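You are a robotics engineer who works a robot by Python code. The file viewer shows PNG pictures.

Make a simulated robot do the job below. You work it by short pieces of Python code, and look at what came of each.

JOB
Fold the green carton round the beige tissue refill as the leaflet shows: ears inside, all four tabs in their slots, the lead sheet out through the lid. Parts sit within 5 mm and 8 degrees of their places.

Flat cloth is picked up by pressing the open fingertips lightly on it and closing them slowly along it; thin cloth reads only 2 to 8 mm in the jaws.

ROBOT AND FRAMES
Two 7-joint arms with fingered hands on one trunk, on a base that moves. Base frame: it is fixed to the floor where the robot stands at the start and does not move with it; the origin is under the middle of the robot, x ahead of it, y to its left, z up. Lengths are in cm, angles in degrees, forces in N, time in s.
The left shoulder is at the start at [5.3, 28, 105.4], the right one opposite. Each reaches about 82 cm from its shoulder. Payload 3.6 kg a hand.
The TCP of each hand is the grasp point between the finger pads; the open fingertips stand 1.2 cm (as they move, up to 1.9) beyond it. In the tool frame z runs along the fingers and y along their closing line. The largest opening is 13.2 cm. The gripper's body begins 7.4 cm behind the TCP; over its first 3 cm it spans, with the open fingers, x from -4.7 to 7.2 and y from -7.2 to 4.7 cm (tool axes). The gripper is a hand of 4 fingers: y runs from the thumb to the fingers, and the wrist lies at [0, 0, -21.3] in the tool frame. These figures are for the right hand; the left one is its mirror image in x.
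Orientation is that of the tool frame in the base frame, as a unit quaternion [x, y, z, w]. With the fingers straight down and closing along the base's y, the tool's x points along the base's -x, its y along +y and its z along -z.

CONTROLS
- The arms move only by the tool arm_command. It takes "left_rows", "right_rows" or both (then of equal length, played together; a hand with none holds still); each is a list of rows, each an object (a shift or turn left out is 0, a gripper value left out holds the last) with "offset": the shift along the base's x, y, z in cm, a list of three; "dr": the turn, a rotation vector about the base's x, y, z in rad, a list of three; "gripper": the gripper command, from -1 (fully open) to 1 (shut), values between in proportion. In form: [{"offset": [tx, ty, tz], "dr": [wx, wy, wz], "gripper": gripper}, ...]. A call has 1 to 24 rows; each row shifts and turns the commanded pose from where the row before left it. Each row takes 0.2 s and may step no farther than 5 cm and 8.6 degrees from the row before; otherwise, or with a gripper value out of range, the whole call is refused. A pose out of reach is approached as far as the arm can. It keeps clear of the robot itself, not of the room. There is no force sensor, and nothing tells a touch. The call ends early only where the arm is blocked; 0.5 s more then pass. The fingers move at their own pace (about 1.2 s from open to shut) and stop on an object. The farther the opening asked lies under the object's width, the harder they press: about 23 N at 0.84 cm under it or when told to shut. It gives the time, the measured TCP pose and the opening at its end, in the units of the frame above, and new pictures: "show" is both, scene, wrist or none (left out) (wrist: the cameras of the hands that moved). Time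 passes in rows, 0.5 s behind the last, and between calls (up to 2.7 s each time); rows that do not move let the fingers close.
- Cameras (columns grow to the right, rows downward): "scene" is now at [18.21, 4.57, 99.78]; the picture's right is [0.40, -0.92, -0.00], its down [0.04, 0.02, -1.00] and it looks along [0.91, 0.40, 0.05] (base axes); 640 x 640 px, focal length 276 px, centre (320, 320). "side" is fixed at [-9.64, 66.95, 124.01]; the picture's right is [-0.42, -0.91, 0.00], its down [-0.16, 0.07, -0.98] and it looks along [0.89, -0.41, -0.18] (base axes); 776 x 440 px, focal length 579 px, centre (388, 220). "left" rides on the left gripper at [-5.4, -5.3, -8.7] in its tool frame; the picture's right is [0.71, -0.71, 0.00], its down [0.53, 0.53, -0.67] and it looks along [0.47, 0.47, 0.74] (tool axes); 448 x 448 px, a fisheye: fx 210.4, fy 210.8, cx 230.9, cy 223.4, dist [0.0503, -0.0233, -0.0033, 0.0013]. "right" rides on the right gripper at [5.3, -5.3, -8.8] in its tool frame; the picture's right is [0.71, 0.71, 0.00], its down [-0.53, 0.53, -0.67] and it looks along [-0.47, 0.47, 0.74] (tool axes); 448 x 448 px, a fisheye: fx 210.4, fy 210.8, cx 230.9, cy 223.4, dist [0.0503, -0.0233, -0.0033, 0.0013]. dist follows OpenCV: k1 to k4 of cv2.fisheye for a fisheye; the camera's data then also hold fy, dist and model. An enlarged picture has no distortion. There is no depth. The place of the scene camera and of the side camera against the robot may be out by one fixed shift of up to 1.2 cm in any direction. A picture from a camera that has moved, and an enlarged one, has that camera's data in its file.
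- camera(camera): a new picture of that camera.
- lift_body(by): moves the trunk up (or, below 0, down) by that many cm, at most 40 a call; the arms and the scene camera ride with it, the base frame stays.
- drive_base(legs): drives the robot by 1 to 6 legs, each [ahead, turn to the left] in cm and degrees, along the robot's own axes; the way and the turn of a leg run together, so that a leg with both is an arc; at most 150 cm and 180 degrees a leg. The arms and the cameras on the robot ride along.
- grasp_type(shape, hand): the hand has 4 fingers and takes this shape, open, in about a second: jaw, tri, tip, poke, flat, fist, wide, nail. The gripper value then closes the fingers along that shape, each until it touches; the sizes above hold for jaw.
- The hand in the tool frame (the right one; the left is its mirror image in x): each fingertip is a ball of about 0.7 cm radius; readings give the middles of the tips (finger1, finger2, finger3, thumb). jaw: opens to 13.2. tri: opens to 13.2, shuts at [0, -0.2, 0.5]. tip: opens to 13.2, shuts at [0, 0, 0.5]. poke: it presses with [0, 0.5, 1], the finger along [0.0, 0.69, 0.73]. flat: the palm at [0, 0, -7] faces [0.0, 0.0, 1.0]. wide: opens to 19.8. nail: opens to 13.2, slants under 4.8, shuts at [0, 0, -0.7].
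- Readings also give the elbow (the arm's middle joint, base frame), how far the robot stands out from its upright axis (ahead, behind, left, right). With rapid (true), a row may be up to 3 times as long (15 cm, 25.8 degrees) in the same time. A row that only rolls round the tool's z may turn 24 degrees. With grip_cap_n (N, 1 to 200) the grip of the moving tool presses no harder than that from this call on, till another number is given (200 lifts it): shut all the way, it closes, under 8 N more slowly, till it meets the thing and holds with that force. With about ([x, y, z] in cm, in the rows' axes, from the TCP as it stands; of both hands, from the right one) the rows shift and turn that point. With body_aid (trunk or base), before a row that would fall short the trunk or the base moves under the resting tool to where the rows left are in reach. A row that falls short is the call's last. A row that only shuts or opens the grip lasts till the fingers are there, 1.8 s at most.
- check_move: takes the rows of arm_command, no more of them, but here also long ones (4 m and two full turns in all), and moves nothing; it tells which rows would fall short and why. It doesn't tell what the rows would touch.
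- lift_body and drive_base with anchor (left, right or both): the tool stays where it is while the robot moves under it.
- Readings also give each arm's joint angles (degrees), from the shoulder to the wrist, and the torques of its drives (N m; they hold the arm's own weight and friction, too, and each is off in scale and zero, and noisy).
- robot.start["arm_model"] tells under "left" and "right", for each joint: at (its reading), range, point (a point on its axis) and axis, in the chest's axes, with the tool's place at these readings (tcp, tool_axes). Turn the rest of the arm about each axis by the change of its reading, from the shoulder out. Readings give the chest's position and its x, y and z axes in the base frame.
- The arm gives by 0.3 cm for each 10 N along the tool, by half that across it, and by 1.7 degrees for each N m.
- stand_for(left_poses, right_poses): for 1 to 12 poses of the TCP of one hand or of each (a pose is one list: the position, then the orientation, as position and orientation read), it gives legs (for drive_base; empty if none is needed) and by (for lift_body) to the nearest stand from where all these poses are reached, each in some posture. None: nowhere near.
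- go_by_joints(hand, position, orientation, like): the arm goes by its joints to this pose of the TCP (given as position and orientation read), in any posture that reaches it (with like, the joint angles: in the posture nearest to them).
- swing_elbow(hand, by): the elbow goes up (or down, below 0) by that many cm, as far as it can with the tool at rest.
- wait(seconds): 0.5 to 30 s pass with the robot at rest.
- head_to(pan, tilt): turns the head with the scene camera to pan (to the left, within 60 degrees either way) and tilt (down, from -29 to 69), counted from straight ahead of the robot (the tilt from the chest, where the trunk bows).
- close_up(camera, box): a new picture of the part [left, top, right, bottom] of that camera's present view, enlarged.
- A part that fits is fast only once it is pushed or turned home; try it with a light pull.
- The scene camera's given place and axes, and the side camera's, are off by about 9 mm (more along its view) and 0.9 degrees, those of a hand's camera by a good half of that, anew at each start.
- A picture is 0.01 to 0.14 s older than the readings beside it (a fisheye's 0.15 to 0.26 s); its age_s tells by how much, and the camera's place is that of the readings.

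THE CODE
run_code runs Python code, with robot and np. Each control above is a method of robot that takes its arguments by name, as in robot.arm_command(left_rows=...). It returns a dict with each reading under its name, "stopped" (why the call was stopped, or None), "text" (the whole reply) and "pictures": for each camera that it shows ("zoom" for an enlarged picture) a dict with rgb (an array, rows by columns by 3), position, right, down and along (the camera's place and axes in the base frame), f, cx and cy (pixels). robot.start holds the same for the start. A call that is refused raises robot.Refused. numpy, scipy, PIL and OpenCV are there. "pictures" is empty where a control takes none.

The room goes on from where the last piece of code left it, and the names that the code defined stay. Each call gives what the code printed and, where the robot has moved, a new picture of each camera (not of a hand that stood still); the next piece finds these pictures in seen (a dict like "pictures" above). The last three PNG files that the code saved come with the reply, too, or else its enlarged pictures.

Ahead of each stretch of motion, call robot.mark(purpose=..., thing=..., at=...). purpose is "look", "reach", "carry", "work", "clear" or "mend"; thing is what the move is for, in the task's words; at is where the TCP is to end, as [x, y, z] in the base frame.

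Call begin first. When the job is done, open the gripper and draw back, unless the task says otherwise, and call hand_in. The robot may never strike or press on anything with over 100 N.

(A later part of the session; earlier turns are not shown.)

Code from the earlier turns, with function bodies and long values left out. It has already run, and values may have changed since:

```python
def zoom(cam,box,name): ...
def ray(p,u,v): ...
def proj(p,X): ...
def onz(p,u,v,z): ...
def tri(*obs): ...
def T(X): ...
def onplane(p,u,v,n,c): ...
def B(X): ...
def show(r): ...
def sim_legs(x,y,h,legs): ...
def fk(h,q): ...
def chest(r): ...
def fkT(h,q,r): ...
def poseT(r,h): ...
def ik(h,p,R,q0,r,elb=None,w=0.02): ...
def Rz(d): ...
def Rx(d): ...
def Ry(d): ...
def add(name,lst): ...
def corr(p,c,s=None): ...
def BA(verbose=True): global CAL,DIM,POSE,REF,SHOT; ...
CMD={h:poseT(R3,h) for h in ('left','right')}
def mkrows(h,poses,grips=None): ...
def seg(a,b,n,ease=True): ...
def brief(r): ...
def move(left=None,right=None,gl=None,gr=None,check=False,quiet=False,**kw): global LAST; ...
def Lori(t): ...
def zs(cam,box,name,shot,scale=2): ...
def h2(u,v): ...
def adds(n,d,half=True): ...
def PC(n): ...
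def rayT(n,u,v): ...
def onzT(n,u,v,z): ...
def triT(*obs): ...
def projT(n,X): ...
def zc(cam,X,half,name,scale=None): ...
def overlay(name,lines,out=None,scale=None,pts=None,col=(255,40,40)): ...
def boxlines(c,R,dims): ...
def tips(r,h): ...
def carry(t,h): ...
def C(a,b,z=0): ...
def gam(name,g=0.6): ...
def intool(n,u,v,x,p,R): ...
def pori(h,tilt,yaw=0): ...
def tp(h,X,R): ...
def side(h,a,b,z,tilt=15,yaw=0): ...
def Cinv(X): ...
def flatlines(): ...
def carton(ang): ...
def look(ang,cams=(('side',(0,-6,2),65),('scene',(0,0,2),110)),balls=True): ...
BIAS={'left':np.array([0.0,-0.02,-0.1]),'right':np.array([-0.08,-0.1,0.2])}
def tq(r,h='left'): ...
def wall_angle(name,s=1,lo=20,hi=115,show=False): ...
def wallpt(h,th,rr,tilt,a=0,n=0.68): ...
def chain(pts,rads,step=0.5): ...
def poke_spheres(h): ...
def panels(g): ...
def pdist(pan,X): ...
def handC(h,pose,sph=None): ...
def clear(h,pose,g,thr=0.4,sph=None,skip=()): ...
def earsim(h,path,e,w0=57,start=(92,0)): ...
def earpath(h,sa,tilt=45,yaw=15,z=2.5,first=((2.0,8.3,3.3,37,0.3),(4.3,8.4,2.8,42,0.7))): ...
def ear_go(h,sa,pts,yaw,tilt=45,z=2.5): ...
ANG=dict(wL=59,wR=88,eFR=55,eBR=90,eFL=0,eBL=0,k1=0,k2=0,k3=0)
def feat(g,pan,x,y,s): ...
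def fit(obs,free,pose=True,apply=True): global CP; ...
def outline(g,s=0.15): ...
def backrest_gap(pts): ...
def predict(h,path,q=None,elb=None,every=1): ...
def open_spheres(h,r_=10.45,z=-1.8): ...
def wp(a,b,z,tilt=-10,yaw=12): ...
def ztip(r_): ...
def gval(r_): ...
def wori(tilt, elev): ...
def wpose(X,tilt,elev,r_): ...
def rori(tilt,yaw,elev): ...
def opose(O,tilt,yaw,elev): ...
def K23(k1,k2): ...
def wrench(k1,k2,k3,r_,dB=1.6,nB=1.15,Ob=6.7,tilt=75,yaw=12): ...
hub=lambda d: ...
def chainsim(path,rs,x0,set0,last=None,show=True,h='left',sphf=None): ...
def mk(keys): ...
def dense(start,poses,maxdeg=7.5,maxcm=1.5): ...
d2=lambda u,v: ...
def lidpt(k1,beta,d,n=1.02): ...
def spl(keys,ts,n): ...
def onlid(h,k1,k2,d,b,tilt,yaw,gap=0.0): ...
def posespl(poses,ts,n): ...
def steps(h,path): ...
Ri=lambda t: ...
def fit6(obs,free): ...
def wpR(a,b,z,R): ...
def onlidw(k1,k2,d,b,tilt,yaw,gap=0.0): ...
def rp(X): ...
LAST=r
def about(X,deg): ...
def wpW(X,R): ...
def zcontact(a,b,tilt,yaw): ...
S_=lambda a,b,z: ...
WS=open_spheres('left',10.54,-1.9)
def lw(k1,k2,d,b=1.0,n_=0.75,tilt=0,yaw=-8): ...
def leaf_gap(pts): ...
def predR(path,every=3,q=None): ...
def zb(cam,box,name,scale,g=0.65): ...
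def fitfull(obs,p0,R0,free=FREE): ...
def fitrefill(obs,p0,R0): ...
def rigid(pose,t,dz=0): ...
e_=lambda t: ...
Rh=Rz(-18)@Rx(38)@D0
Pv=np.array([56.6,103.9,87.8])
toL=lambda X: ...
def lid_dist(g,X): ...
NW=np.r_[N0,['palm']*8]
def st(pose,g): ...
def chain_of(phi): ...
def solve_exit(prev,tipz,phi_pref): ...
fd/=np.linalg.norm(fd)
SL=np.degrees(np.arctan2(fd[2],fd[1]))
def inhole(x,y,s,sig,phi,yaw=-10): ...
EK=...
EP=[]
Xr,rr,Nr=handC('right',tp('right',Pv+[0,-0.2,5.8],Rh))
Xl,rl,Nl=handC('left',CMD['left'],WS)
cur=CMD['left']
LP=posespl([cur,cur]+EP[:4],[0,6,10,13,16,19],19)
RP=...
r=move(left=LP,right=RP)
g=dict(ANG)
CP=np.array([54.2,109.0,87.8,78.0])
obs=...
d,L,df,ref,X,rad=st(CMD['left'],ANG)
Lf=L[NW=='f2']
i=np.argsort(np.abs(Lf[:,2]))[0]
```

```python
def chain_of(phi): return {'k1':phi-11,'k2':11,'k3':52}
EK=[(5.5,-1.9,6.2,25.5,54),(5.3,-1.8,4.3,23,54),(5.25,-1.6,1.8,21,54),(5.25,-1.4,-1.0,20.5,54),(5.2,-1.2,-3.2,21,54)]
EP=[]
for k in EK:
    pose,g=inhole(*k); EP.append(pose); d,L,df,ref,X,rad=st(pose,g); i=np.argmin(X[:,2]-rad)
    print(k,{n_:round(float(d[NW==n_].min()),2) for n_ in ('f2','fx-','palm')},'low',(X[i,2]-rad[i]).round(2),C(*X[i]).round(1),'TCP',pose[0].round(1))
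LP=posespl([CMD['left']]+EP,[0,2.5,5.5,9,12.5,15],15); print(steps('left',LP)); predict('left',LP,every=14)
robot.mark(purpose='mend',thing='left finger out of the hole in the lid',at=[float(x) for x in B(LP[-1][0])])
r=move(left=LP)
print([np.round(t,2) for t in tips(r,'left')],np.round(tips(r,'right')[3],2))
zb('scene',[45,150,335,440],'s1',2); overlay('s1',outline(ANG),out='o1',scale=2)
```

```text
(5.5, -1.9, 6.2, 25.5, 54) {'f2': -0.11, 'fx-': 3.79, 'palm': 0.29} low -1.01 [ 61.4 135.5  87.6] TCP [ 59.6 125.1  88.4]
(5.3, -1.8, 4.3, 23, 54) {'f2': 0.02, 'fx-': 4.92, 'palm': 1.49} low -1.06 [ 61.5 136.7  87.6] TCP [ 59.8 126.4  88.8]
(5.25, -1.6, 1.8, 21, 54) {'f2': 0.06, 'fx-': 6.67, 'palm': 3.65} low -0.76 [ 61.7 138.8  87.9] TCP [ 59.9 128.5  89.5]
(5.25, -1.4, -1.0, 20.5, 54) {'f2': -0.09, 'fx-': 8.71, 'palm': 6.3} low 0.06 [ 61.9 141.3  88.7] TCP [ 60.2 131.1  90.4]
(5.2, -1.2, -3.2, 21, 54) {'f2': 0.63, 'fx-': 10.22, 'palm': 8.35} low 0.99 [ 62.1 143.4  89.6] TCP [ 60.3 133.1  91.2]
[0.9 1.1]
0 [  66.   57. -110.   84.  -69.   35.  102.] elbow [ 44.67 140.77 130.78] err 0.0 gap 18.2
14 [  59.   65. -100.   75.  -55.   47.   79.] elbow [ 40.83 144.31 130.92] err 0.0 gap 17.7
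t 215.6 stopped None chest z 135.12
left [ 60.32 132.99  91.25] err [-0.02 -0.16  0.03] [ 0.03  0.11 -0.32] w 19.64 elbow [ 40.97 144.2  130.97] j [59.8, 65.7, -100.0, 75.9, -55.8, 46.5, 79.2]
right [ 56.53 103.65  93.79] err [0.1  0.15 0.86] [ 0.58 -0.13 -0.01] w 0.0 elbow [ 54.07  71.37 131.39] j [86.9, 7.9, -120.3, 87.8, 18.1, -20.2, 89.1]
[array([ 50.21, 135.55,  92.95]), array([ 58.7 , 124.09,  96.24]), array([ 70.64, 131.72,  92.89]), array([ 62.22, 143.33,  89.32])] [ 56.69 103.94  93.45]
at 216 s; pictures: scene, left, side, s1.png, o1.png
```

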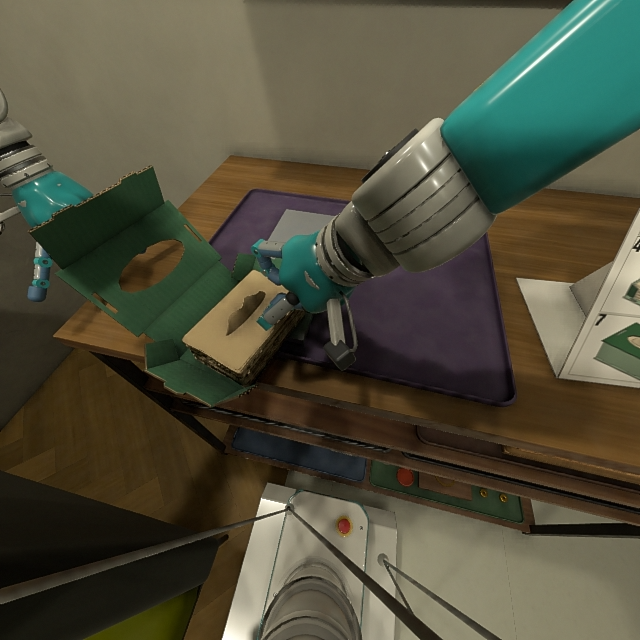

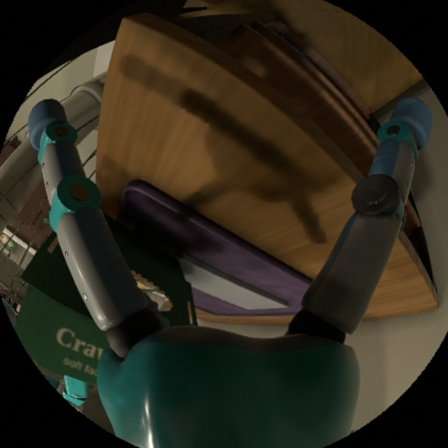

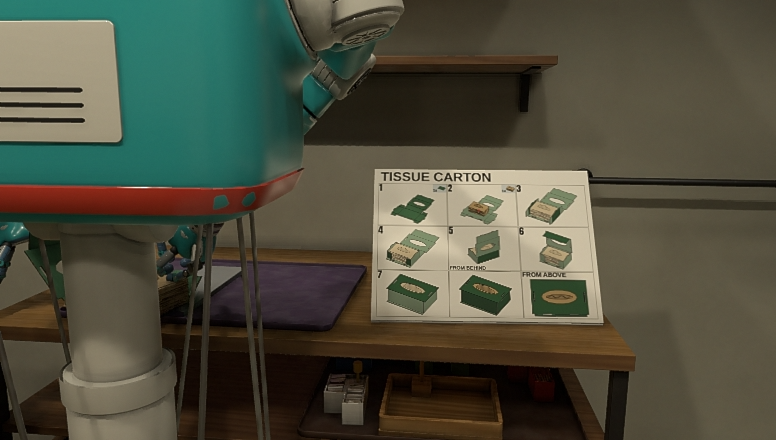

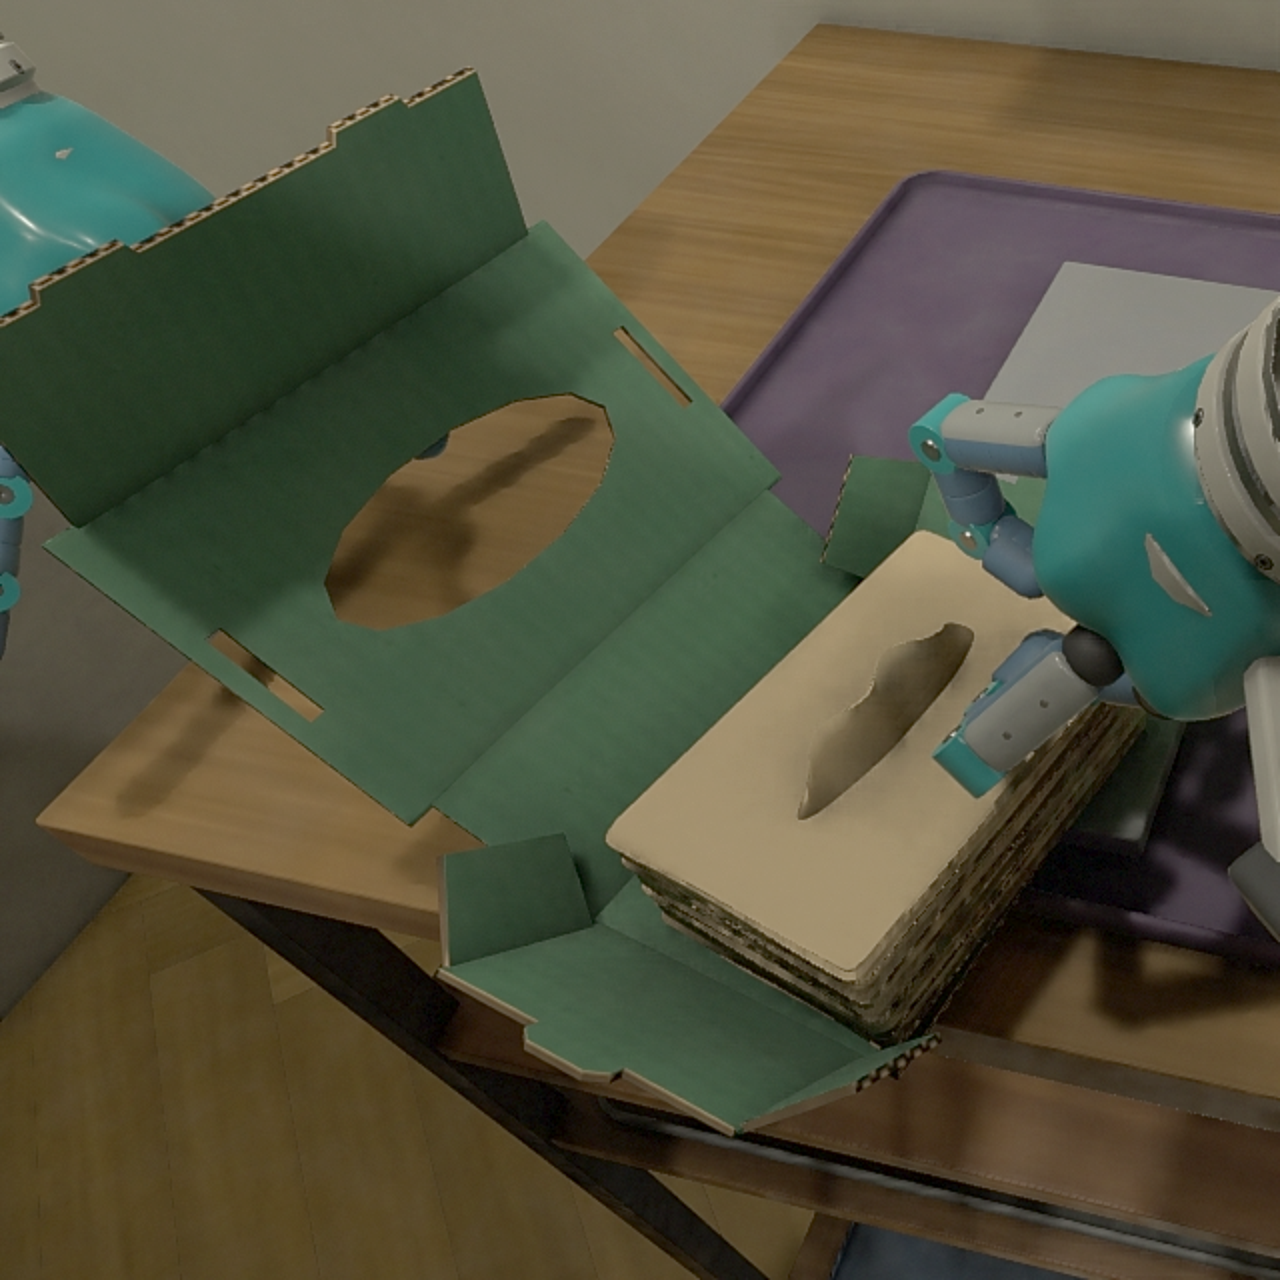

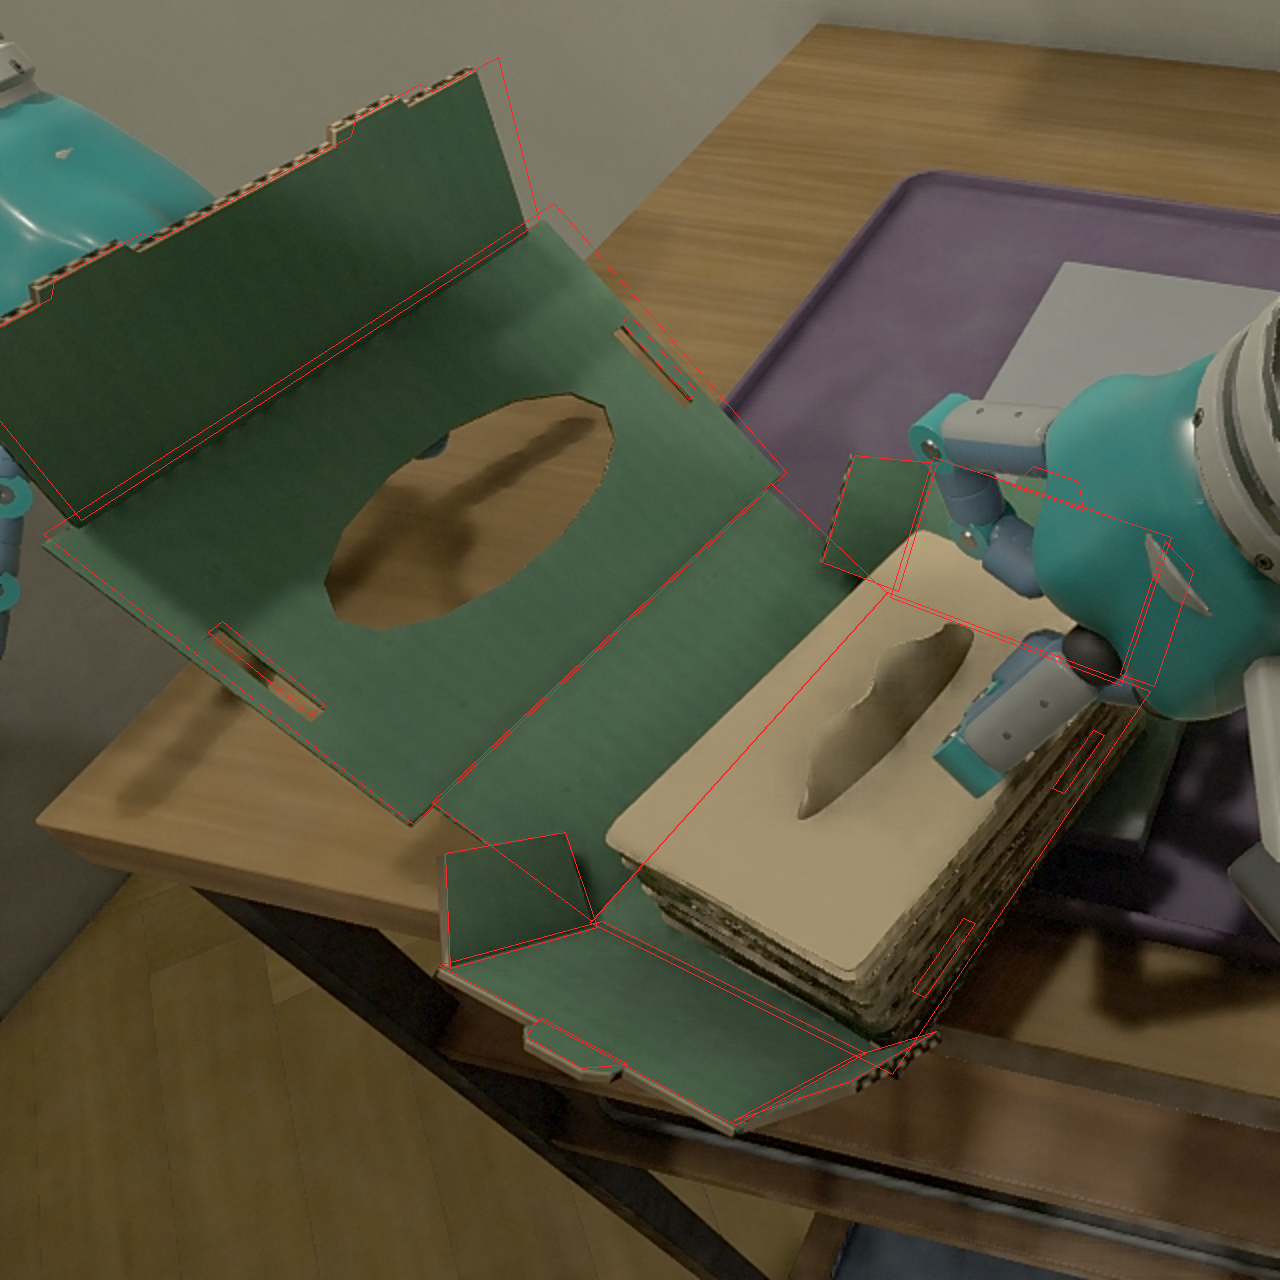

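```python
obs=[('s1','flap',5.39,-7.62,0,473,70),('s1','lid',10.47,-8.42,0.15,543,220),('s1','lid',10.47,8.42,0.15,45,546),('s1','lid',-0.05,8.42,0.15,410,824),('s1','lid',-0.05,-8.42,0.15,781,479),
 ('s1','lid',6.76,7.84,0.15,206,638),('s1','lid',3.75,7.41,0.15,324,711),('s1','lid',6.76,-7.84,0.15,622,325),('s1','lid',3.75,-7.41,0.15,684,407),
 ('s1','wL',4.86,5.38,0,439,973),('s1','wL',-4.86,5.38,0,733,1131),('s1','eBL',3.0,4.5,0,442,856),('s1','eBL',3.0,0.58,0.15,565,834),('s1','eFL',3.0,0.58,0,941,1038),('s1','eBR',3.0,4.5,0,852,455)]
fit(obs,['k1','k2','wL','eBL','eBR','eFL']); REST=dict(ANG); CP0=CP.copy()
capc=WS[0][WS[1]=='f2'][-1,:3]; print(capc)
piv=tips(LAST,'right')[3].copy(); piv[2]=CP[2]; pl=Cinv(piv); print(piv,pl)
TOT=CP0[3]+0.8; shift=np.array([60.9,106.5,87.8])+pl-piv; shift[2]=0; print('pivot shift',shift)
def cp_at(t):
    yaw=CP0[3]-TOT*t; return np.r_[piv+shift*t-Rz(yaw)@pl,yaw]
def edge_pose(t,gap=0.0):
    cp=cp_at(t); a,z=lidpt(REST['k1'],180-REST['k1']-REST['k2'],3.6,0.2-0.4*t)
    X=cp[:3]+Rz(cp[3])@[a,8.42+0.85+gap,z]; R=Rz(12-36*t)@pori('left',2,-CP[3]); return (X-R@capc-BIAS['left'],R)
e0=edge_pose(0,0.6); mid=(e0[0]+np.array([1.0,3.2,-1.0]),e0[1])
AP=posespl([CMD['left'],mid,e0],[0,7,11],11)
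for i in range(0,11,2): print(i,clear('left',AP[i],REST,1.2,WS))
RT_=[edge_pose(t,-0.15) for t in np.linspace(0,1,9)]
for t in (0,0.25,0.5,0.75,1):
    CP=cp_at(t); print(t,CP.round(1),clear('left',edge_pose(t),REST,1.5,WS) if False else '',end=' '); CP=CP0.copy()
    e=edge_pose(t); CP=cp_at(t); print(clear('left',e,REST,1.5,WS),clear('right',(CMD['right'][0]+shift*t+[0,0,0.7],CMD['right'][1]),REST,1.2)); CP=CP0.copy()
q=predict('left',AP,every=5); predict('left',RT_,q=q,every=2)
print(robot.check_move(left_rows=mkrows('left',AP+RT_))['text'][:200])
```

```text
pose [ 54.27 109.27  87.8   77.22] {'k1': 39.2, 'k2': 11.6, 'wL': 44.2, 'eBL': 56.4, 'eBR': 54.3, 'eFL': 38.4} res [0.4 0.5 0.5 1.8 1.3 1.  1.4 0.5 0.7 0.5 0.7 0.3 1.  0.8 0.4]
[ 0.   10.6  -2.12]
[ 56.69 103.94  87.8 ] [-4.67 -3.54  0.  ]
pivot shift [-0.45 -0.98  0.  ]
0 {'f2-lid': 0.55}
2 {}
4 {}
6 {}
8 {}
10 {'f2-lid': 0.6}
0 [ 54.3 109.3  87.8  77.2]  {'f2-lid': 0.0} {'thumb-refill': 0.31}
0.25 [ 56.1 109.5  87.8  57.7]  {'f2-lid': 0.0} {'thumb-refill': 0.3}
0.5 [ 57.9 109.1  87.8  38.2]  {'f2-lid': -0.0} {'thumb-refill': 0.26}
0.75 [ 59.6 108.1  87.8  18.7]  {'f2-lid': 0.0} {'thumb-refill': 0.18}
1 [ 60.9 106.4  87.8  -0.8]  {'f2-lid': 0.0} {'thumb-refill': 0.09}
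0 [  61.   70. -105.   85.  -62.   39.   91.] elbow [ 39.38 145.68 132.77] err 0.0 gap 18.4
5 [  63.   80. -117.  110. -112.   32.  152.] elbow [ 35.27 148.23 135.86] err 0.0 gap 15.9
10 [  62.   81. -115.  118. -121.   37.  164.] elbow [ 35.05 148.33 135.74] err 0.0 gap 15.2
0 [  62.   80. -115.  117. -120.   38.  163.] elbow [ 35.51 148.11 135.66] err 0.0 gap 15.7
2 [  66.   73. -112.  100.  -97.   38.  135.] elbow [ 39.08 146.09 135.02] err 0.0 gap 19.5
4 [  66.   62. -106.   81.  -83.   45.  112.] elbow [ 43.2  142.62 132.5 ] err 0.0 gap 18.7
6 [  67.   47. -100.   58.  -76.   54.   93.] elbow [ 47.53 136.59 129.2 ] err 0.0 gap 17.9
8 [ 67.  20. -93.  12. -70.  66.  65.] elbow [ 50.74 123.07 124.18] err 0.09 gap 16.5
every row is in reach
left fingertips at the last pose, as now bent (base frame): [[123.1, 78.3, 93.3], [120.9, 63.9, 93.3], [135.3, 61.4, 93.2], [137.7, 76.0, 93.0]]
at 216 s; pictures: scene, side
```

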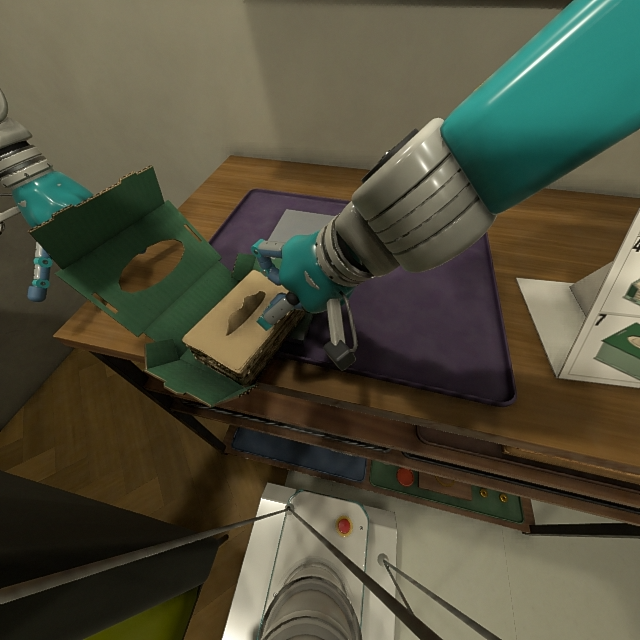

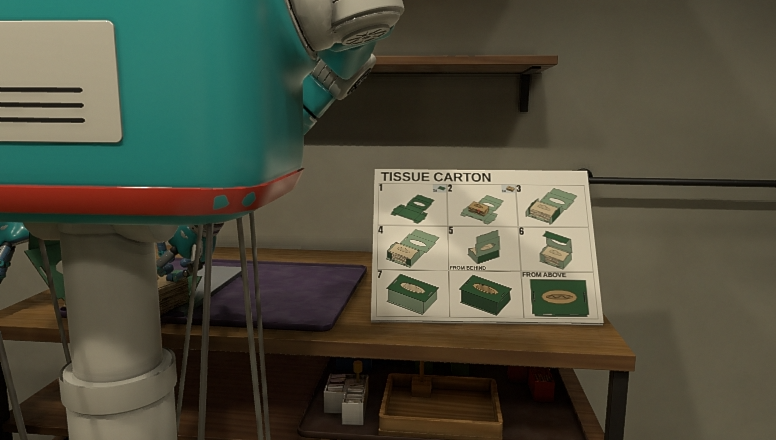

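```python
shift=np.array([-0.3,-0.95,0])
def edge_pose(t,gap=0.0,nn=None):
    cp=cp_at(t); a,z=lidpt(REST['k1'],180-REST['k1']-REST['k2'],3.6,(0.22-0.68*t) if nn is None else nn)
    X=cp[:3]+Rz(cp[3])@[a,8.42+0.85+gap,z]; R=Rz(10-20*t)@pori('left',5,-CP[3]); return (X-R@capc-BIAS['left'],R)
e0=edge_pose(0,0.6); mid=(e0[0]+np.array([1.0,3.2,-1.0]),e0[1])
AP=posespl([CMD['left'],mid,e0],[0,7,11],11)
ts=[0,0.02,0.06,0.11,0.17,0.23,0.29,0.35,0.41,0.46,0.49,0.5]
LP=AP+[edge_pose(0,0.2)]+[edge_pose(t,-0.1) for t in ts]
cur=CMD['right']; R00=cur
RP=[cur]*12+[(cur[0]+shift*t,cur[1]) for t in ts]
print(steps('left',LP),len(LP))
robot.mark(purpose='mend',thing='carton back on its block',at=[float(x) for x in B(LP[-1][0])])
r=move(left=LP,right=RP)
CP=cp_at(0.5)
zb('scene',[85,130,345,390],'s1',2); overlay('s1',outline(REST),out='o1',scale=2)
```

```text
[3.2 5.7] 24
t 220.8 stopped None chest z 134.44
left [ 61.49 133.94  91.02] err [-0.08 -0.18  0.15] [-0.15  0.15 -0.31] w 19.64 elbow [ 42.68 143.33 132.86] j [67.2, 64.8, -107.1, 83.8, -79.6, 42.6, 114.7]
right [ 56.56 103.11  93.7 ] err [0.28 0.09 0.77] [ 0.72 -0.12 -0.03] w 0.0 elbow [ 54.04  70.66 131.54] j [87.4, 9.1, -120.0, 89.7, 18.0, -20.9, 89.1]
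at 221 s; pictures: scene, right, left, side, s1.png, o1.png
```

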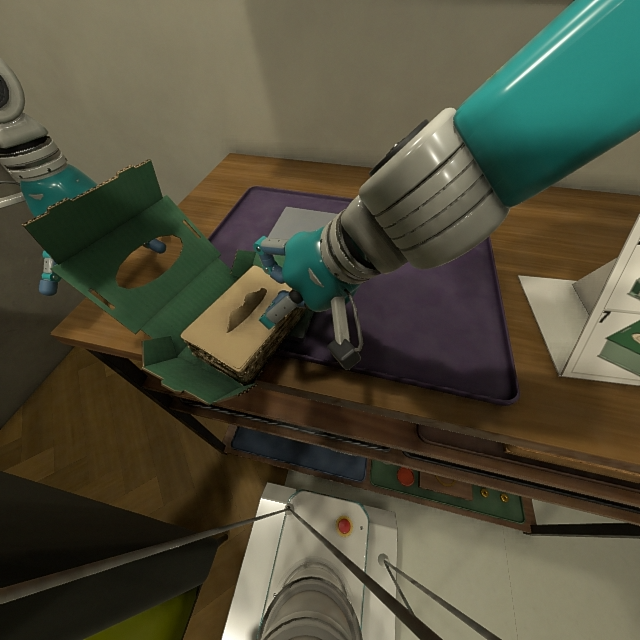

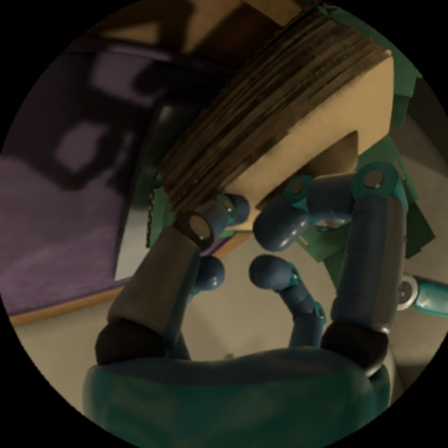

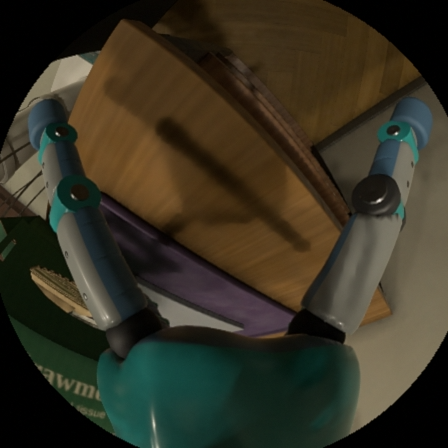

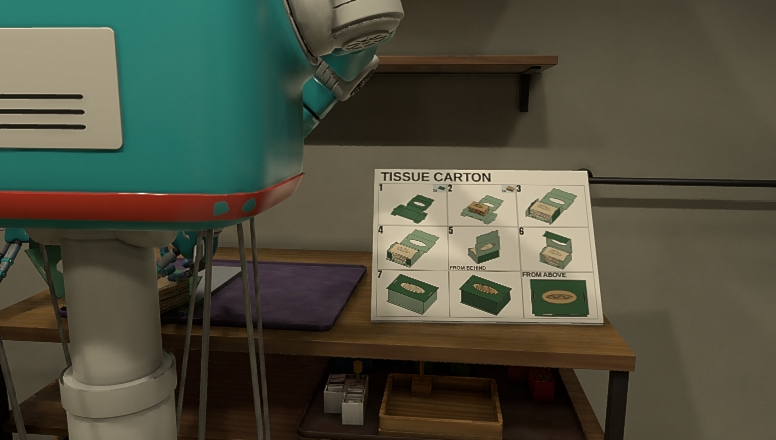

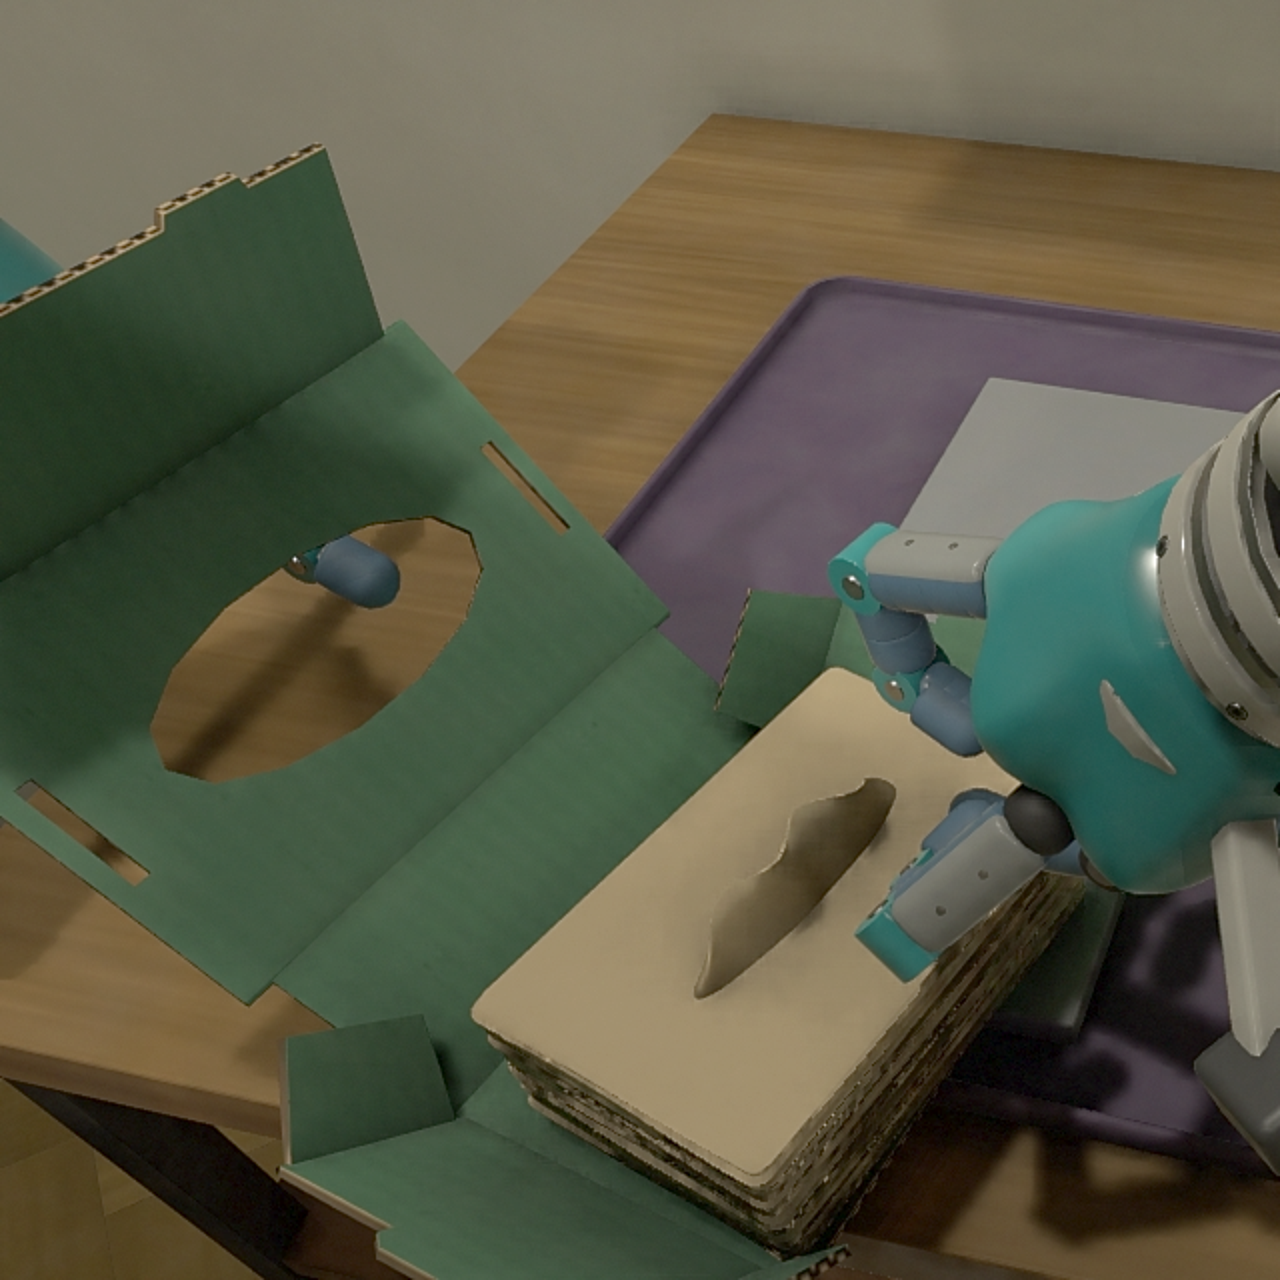

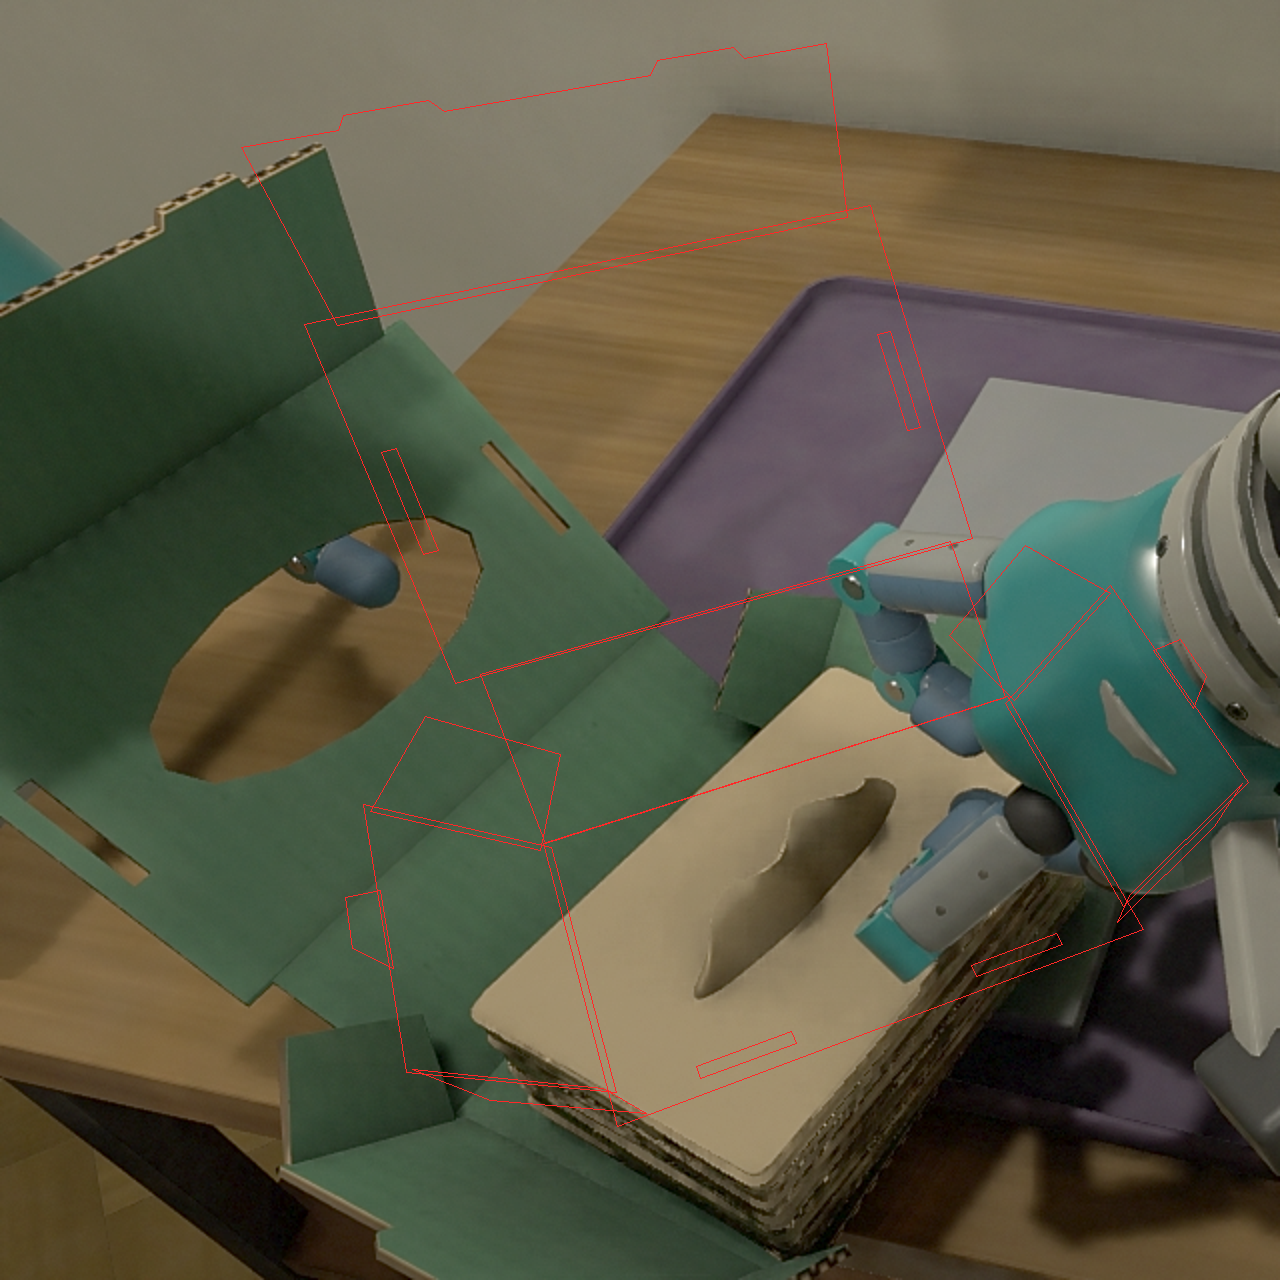

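```python
CP=CP0+np.array([0,-0.45,0,0]); ANG.update(REST)
zb('left',[0,180,230,410],'l1',2,0.55)
obs=[('s1','flap',5.39,-7.62,0,323,146),('s1','lid',10.47,-8.42,0.15,401,319),('s1','lid',-0.05,8.42,0.15,248,1004),('s1','lid',-0.05,-8.42,0.15,671,615),
 ('s1','lid',6.76,7.84,0.15,15,789),('s1','lid',3.75,7.41,0.15,152,874),('s1','lid',6.76,-7.84,0.15,490,441),('s1','lid',3.75,-7.41,0.15,562,534),
 ('s1','wL',4.86,5.38,0,279,1172),('s1','eBL',3.0,4.5,0,284,1038),('s1','eBL',3.0,0.58,0.15,421,1015),('s1','eFL',3.0,0.58,0,850,1250),('s1','eBR',3.0,4.5,0,750,590)]
fit(obs,['k1','k2','wL','eBL','eBR','eFL'])
overlay('l1',outline(ANG),out='o1',scale=2)
zc('right',C(10,5,6),70,'r1'); gam('r1',0.55); overlay('r1',outline(ANG),out='o2',scale=2)
print(LAST['left_fingertips'],Cinv(tips(LAST,'right')[3]))
```

```text
pose [ 54.29 109.28  87.8   77.26] {'k1': 40.9, 'k2': 10.6, 'wL': 44.4, 'eBL': 55.6, 'eBR': 56.3, 'eFL': 36.2} res [0.3 0.6 2.  0.9 1.9 1.9 0.4 1.6 1.  1.1 1.1 0.8 0. ]
[[-10.41, -0.08, -1.82], [-0.05, 10.17, -1.59], [10.38, 0.01, -1.77], [0.02, -10.53, -1.86]] [-5.19 -3.62  5.59]
at 221 s; pictures: o1.png, r1.png, o2.png
```

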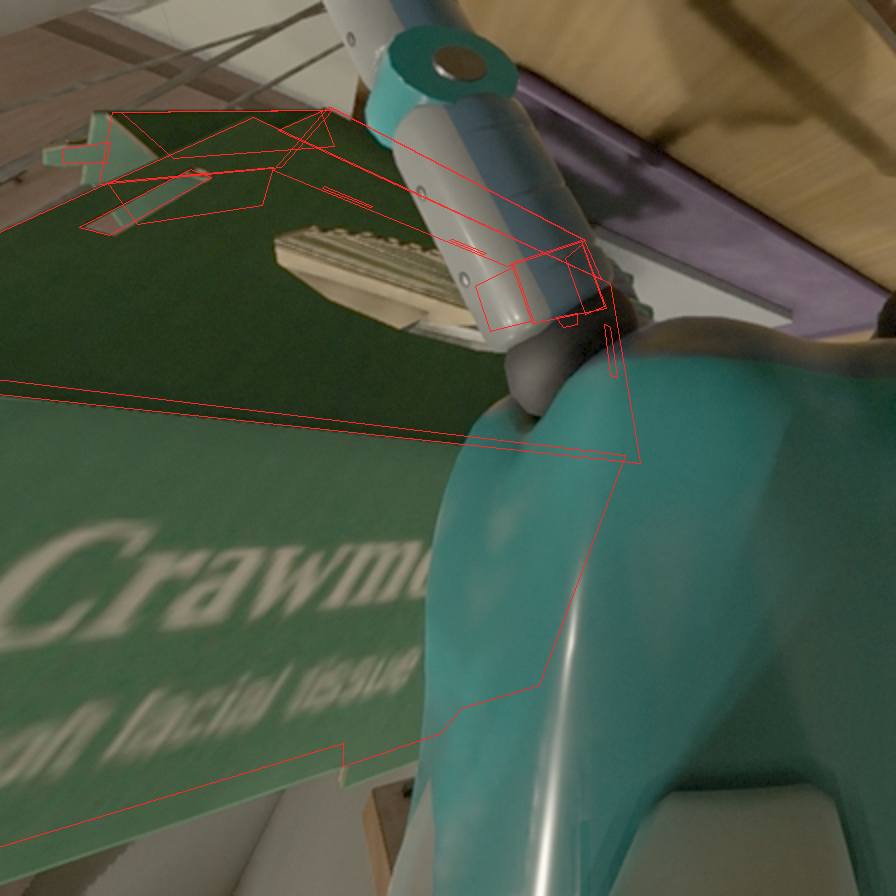

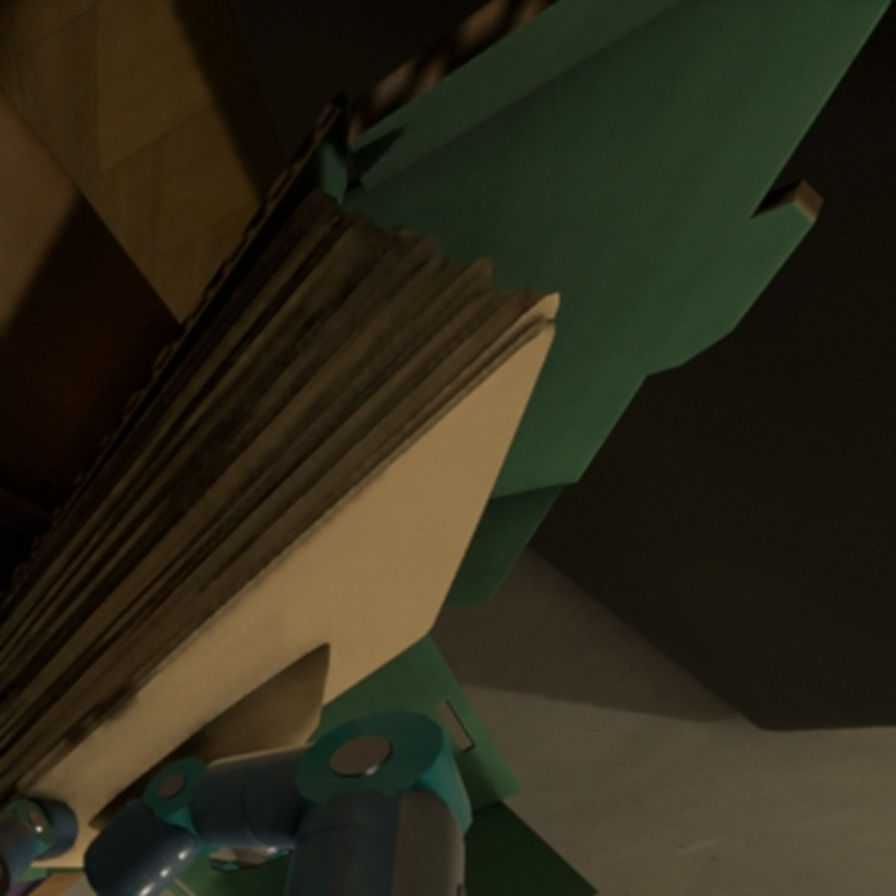

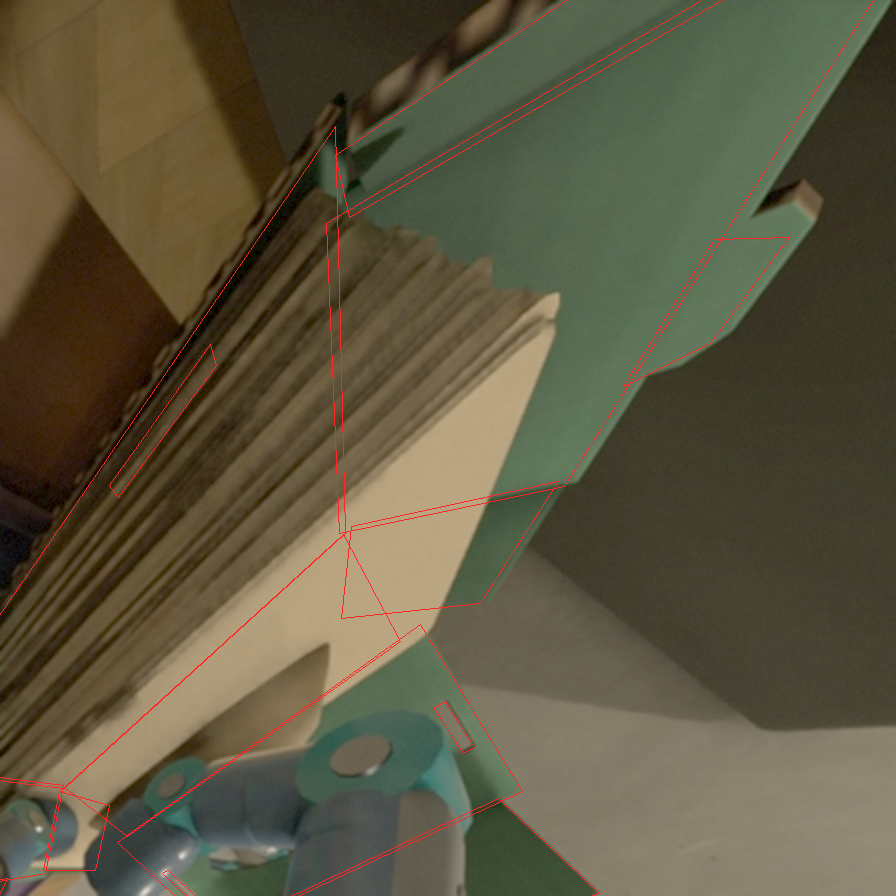

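```python
import inspect
from PIL import Image
ims=[]
for c in ['left','right']:
    r=robot.camera(camera=c); p=r['pictures'][c]
    a=(255*(p['rgb']/255.)**0.7).astype('uint8'); ims.append(Image.fromarray(a).resize((896,896),Image.BICUBIC))
W=Image.new('RGB',(1792,896)); W.paste(ims[0],(0,0)); W.paste(ims[1],(896,0)); W.save('hands.png')
r=robot.camera(camera='scene'); p=r['pictures']['scene']; Image.fromarray((255*(p['rgb']/255.)**0.7).astype('uint8')).resize((1280,1280),Image.BICUBIC).save('scene_.png')
r=robot.camera(camera='side'); p=r['pictures']['side']; Image.fromarray((255*(p['rgb']/255.)**0.7).astype('uint8')).resize((1552,880),Image.BICUBIC).save('side_.png')
```

```text
at 221 s; pictures: hands.png, scene_.png, side_.png
```

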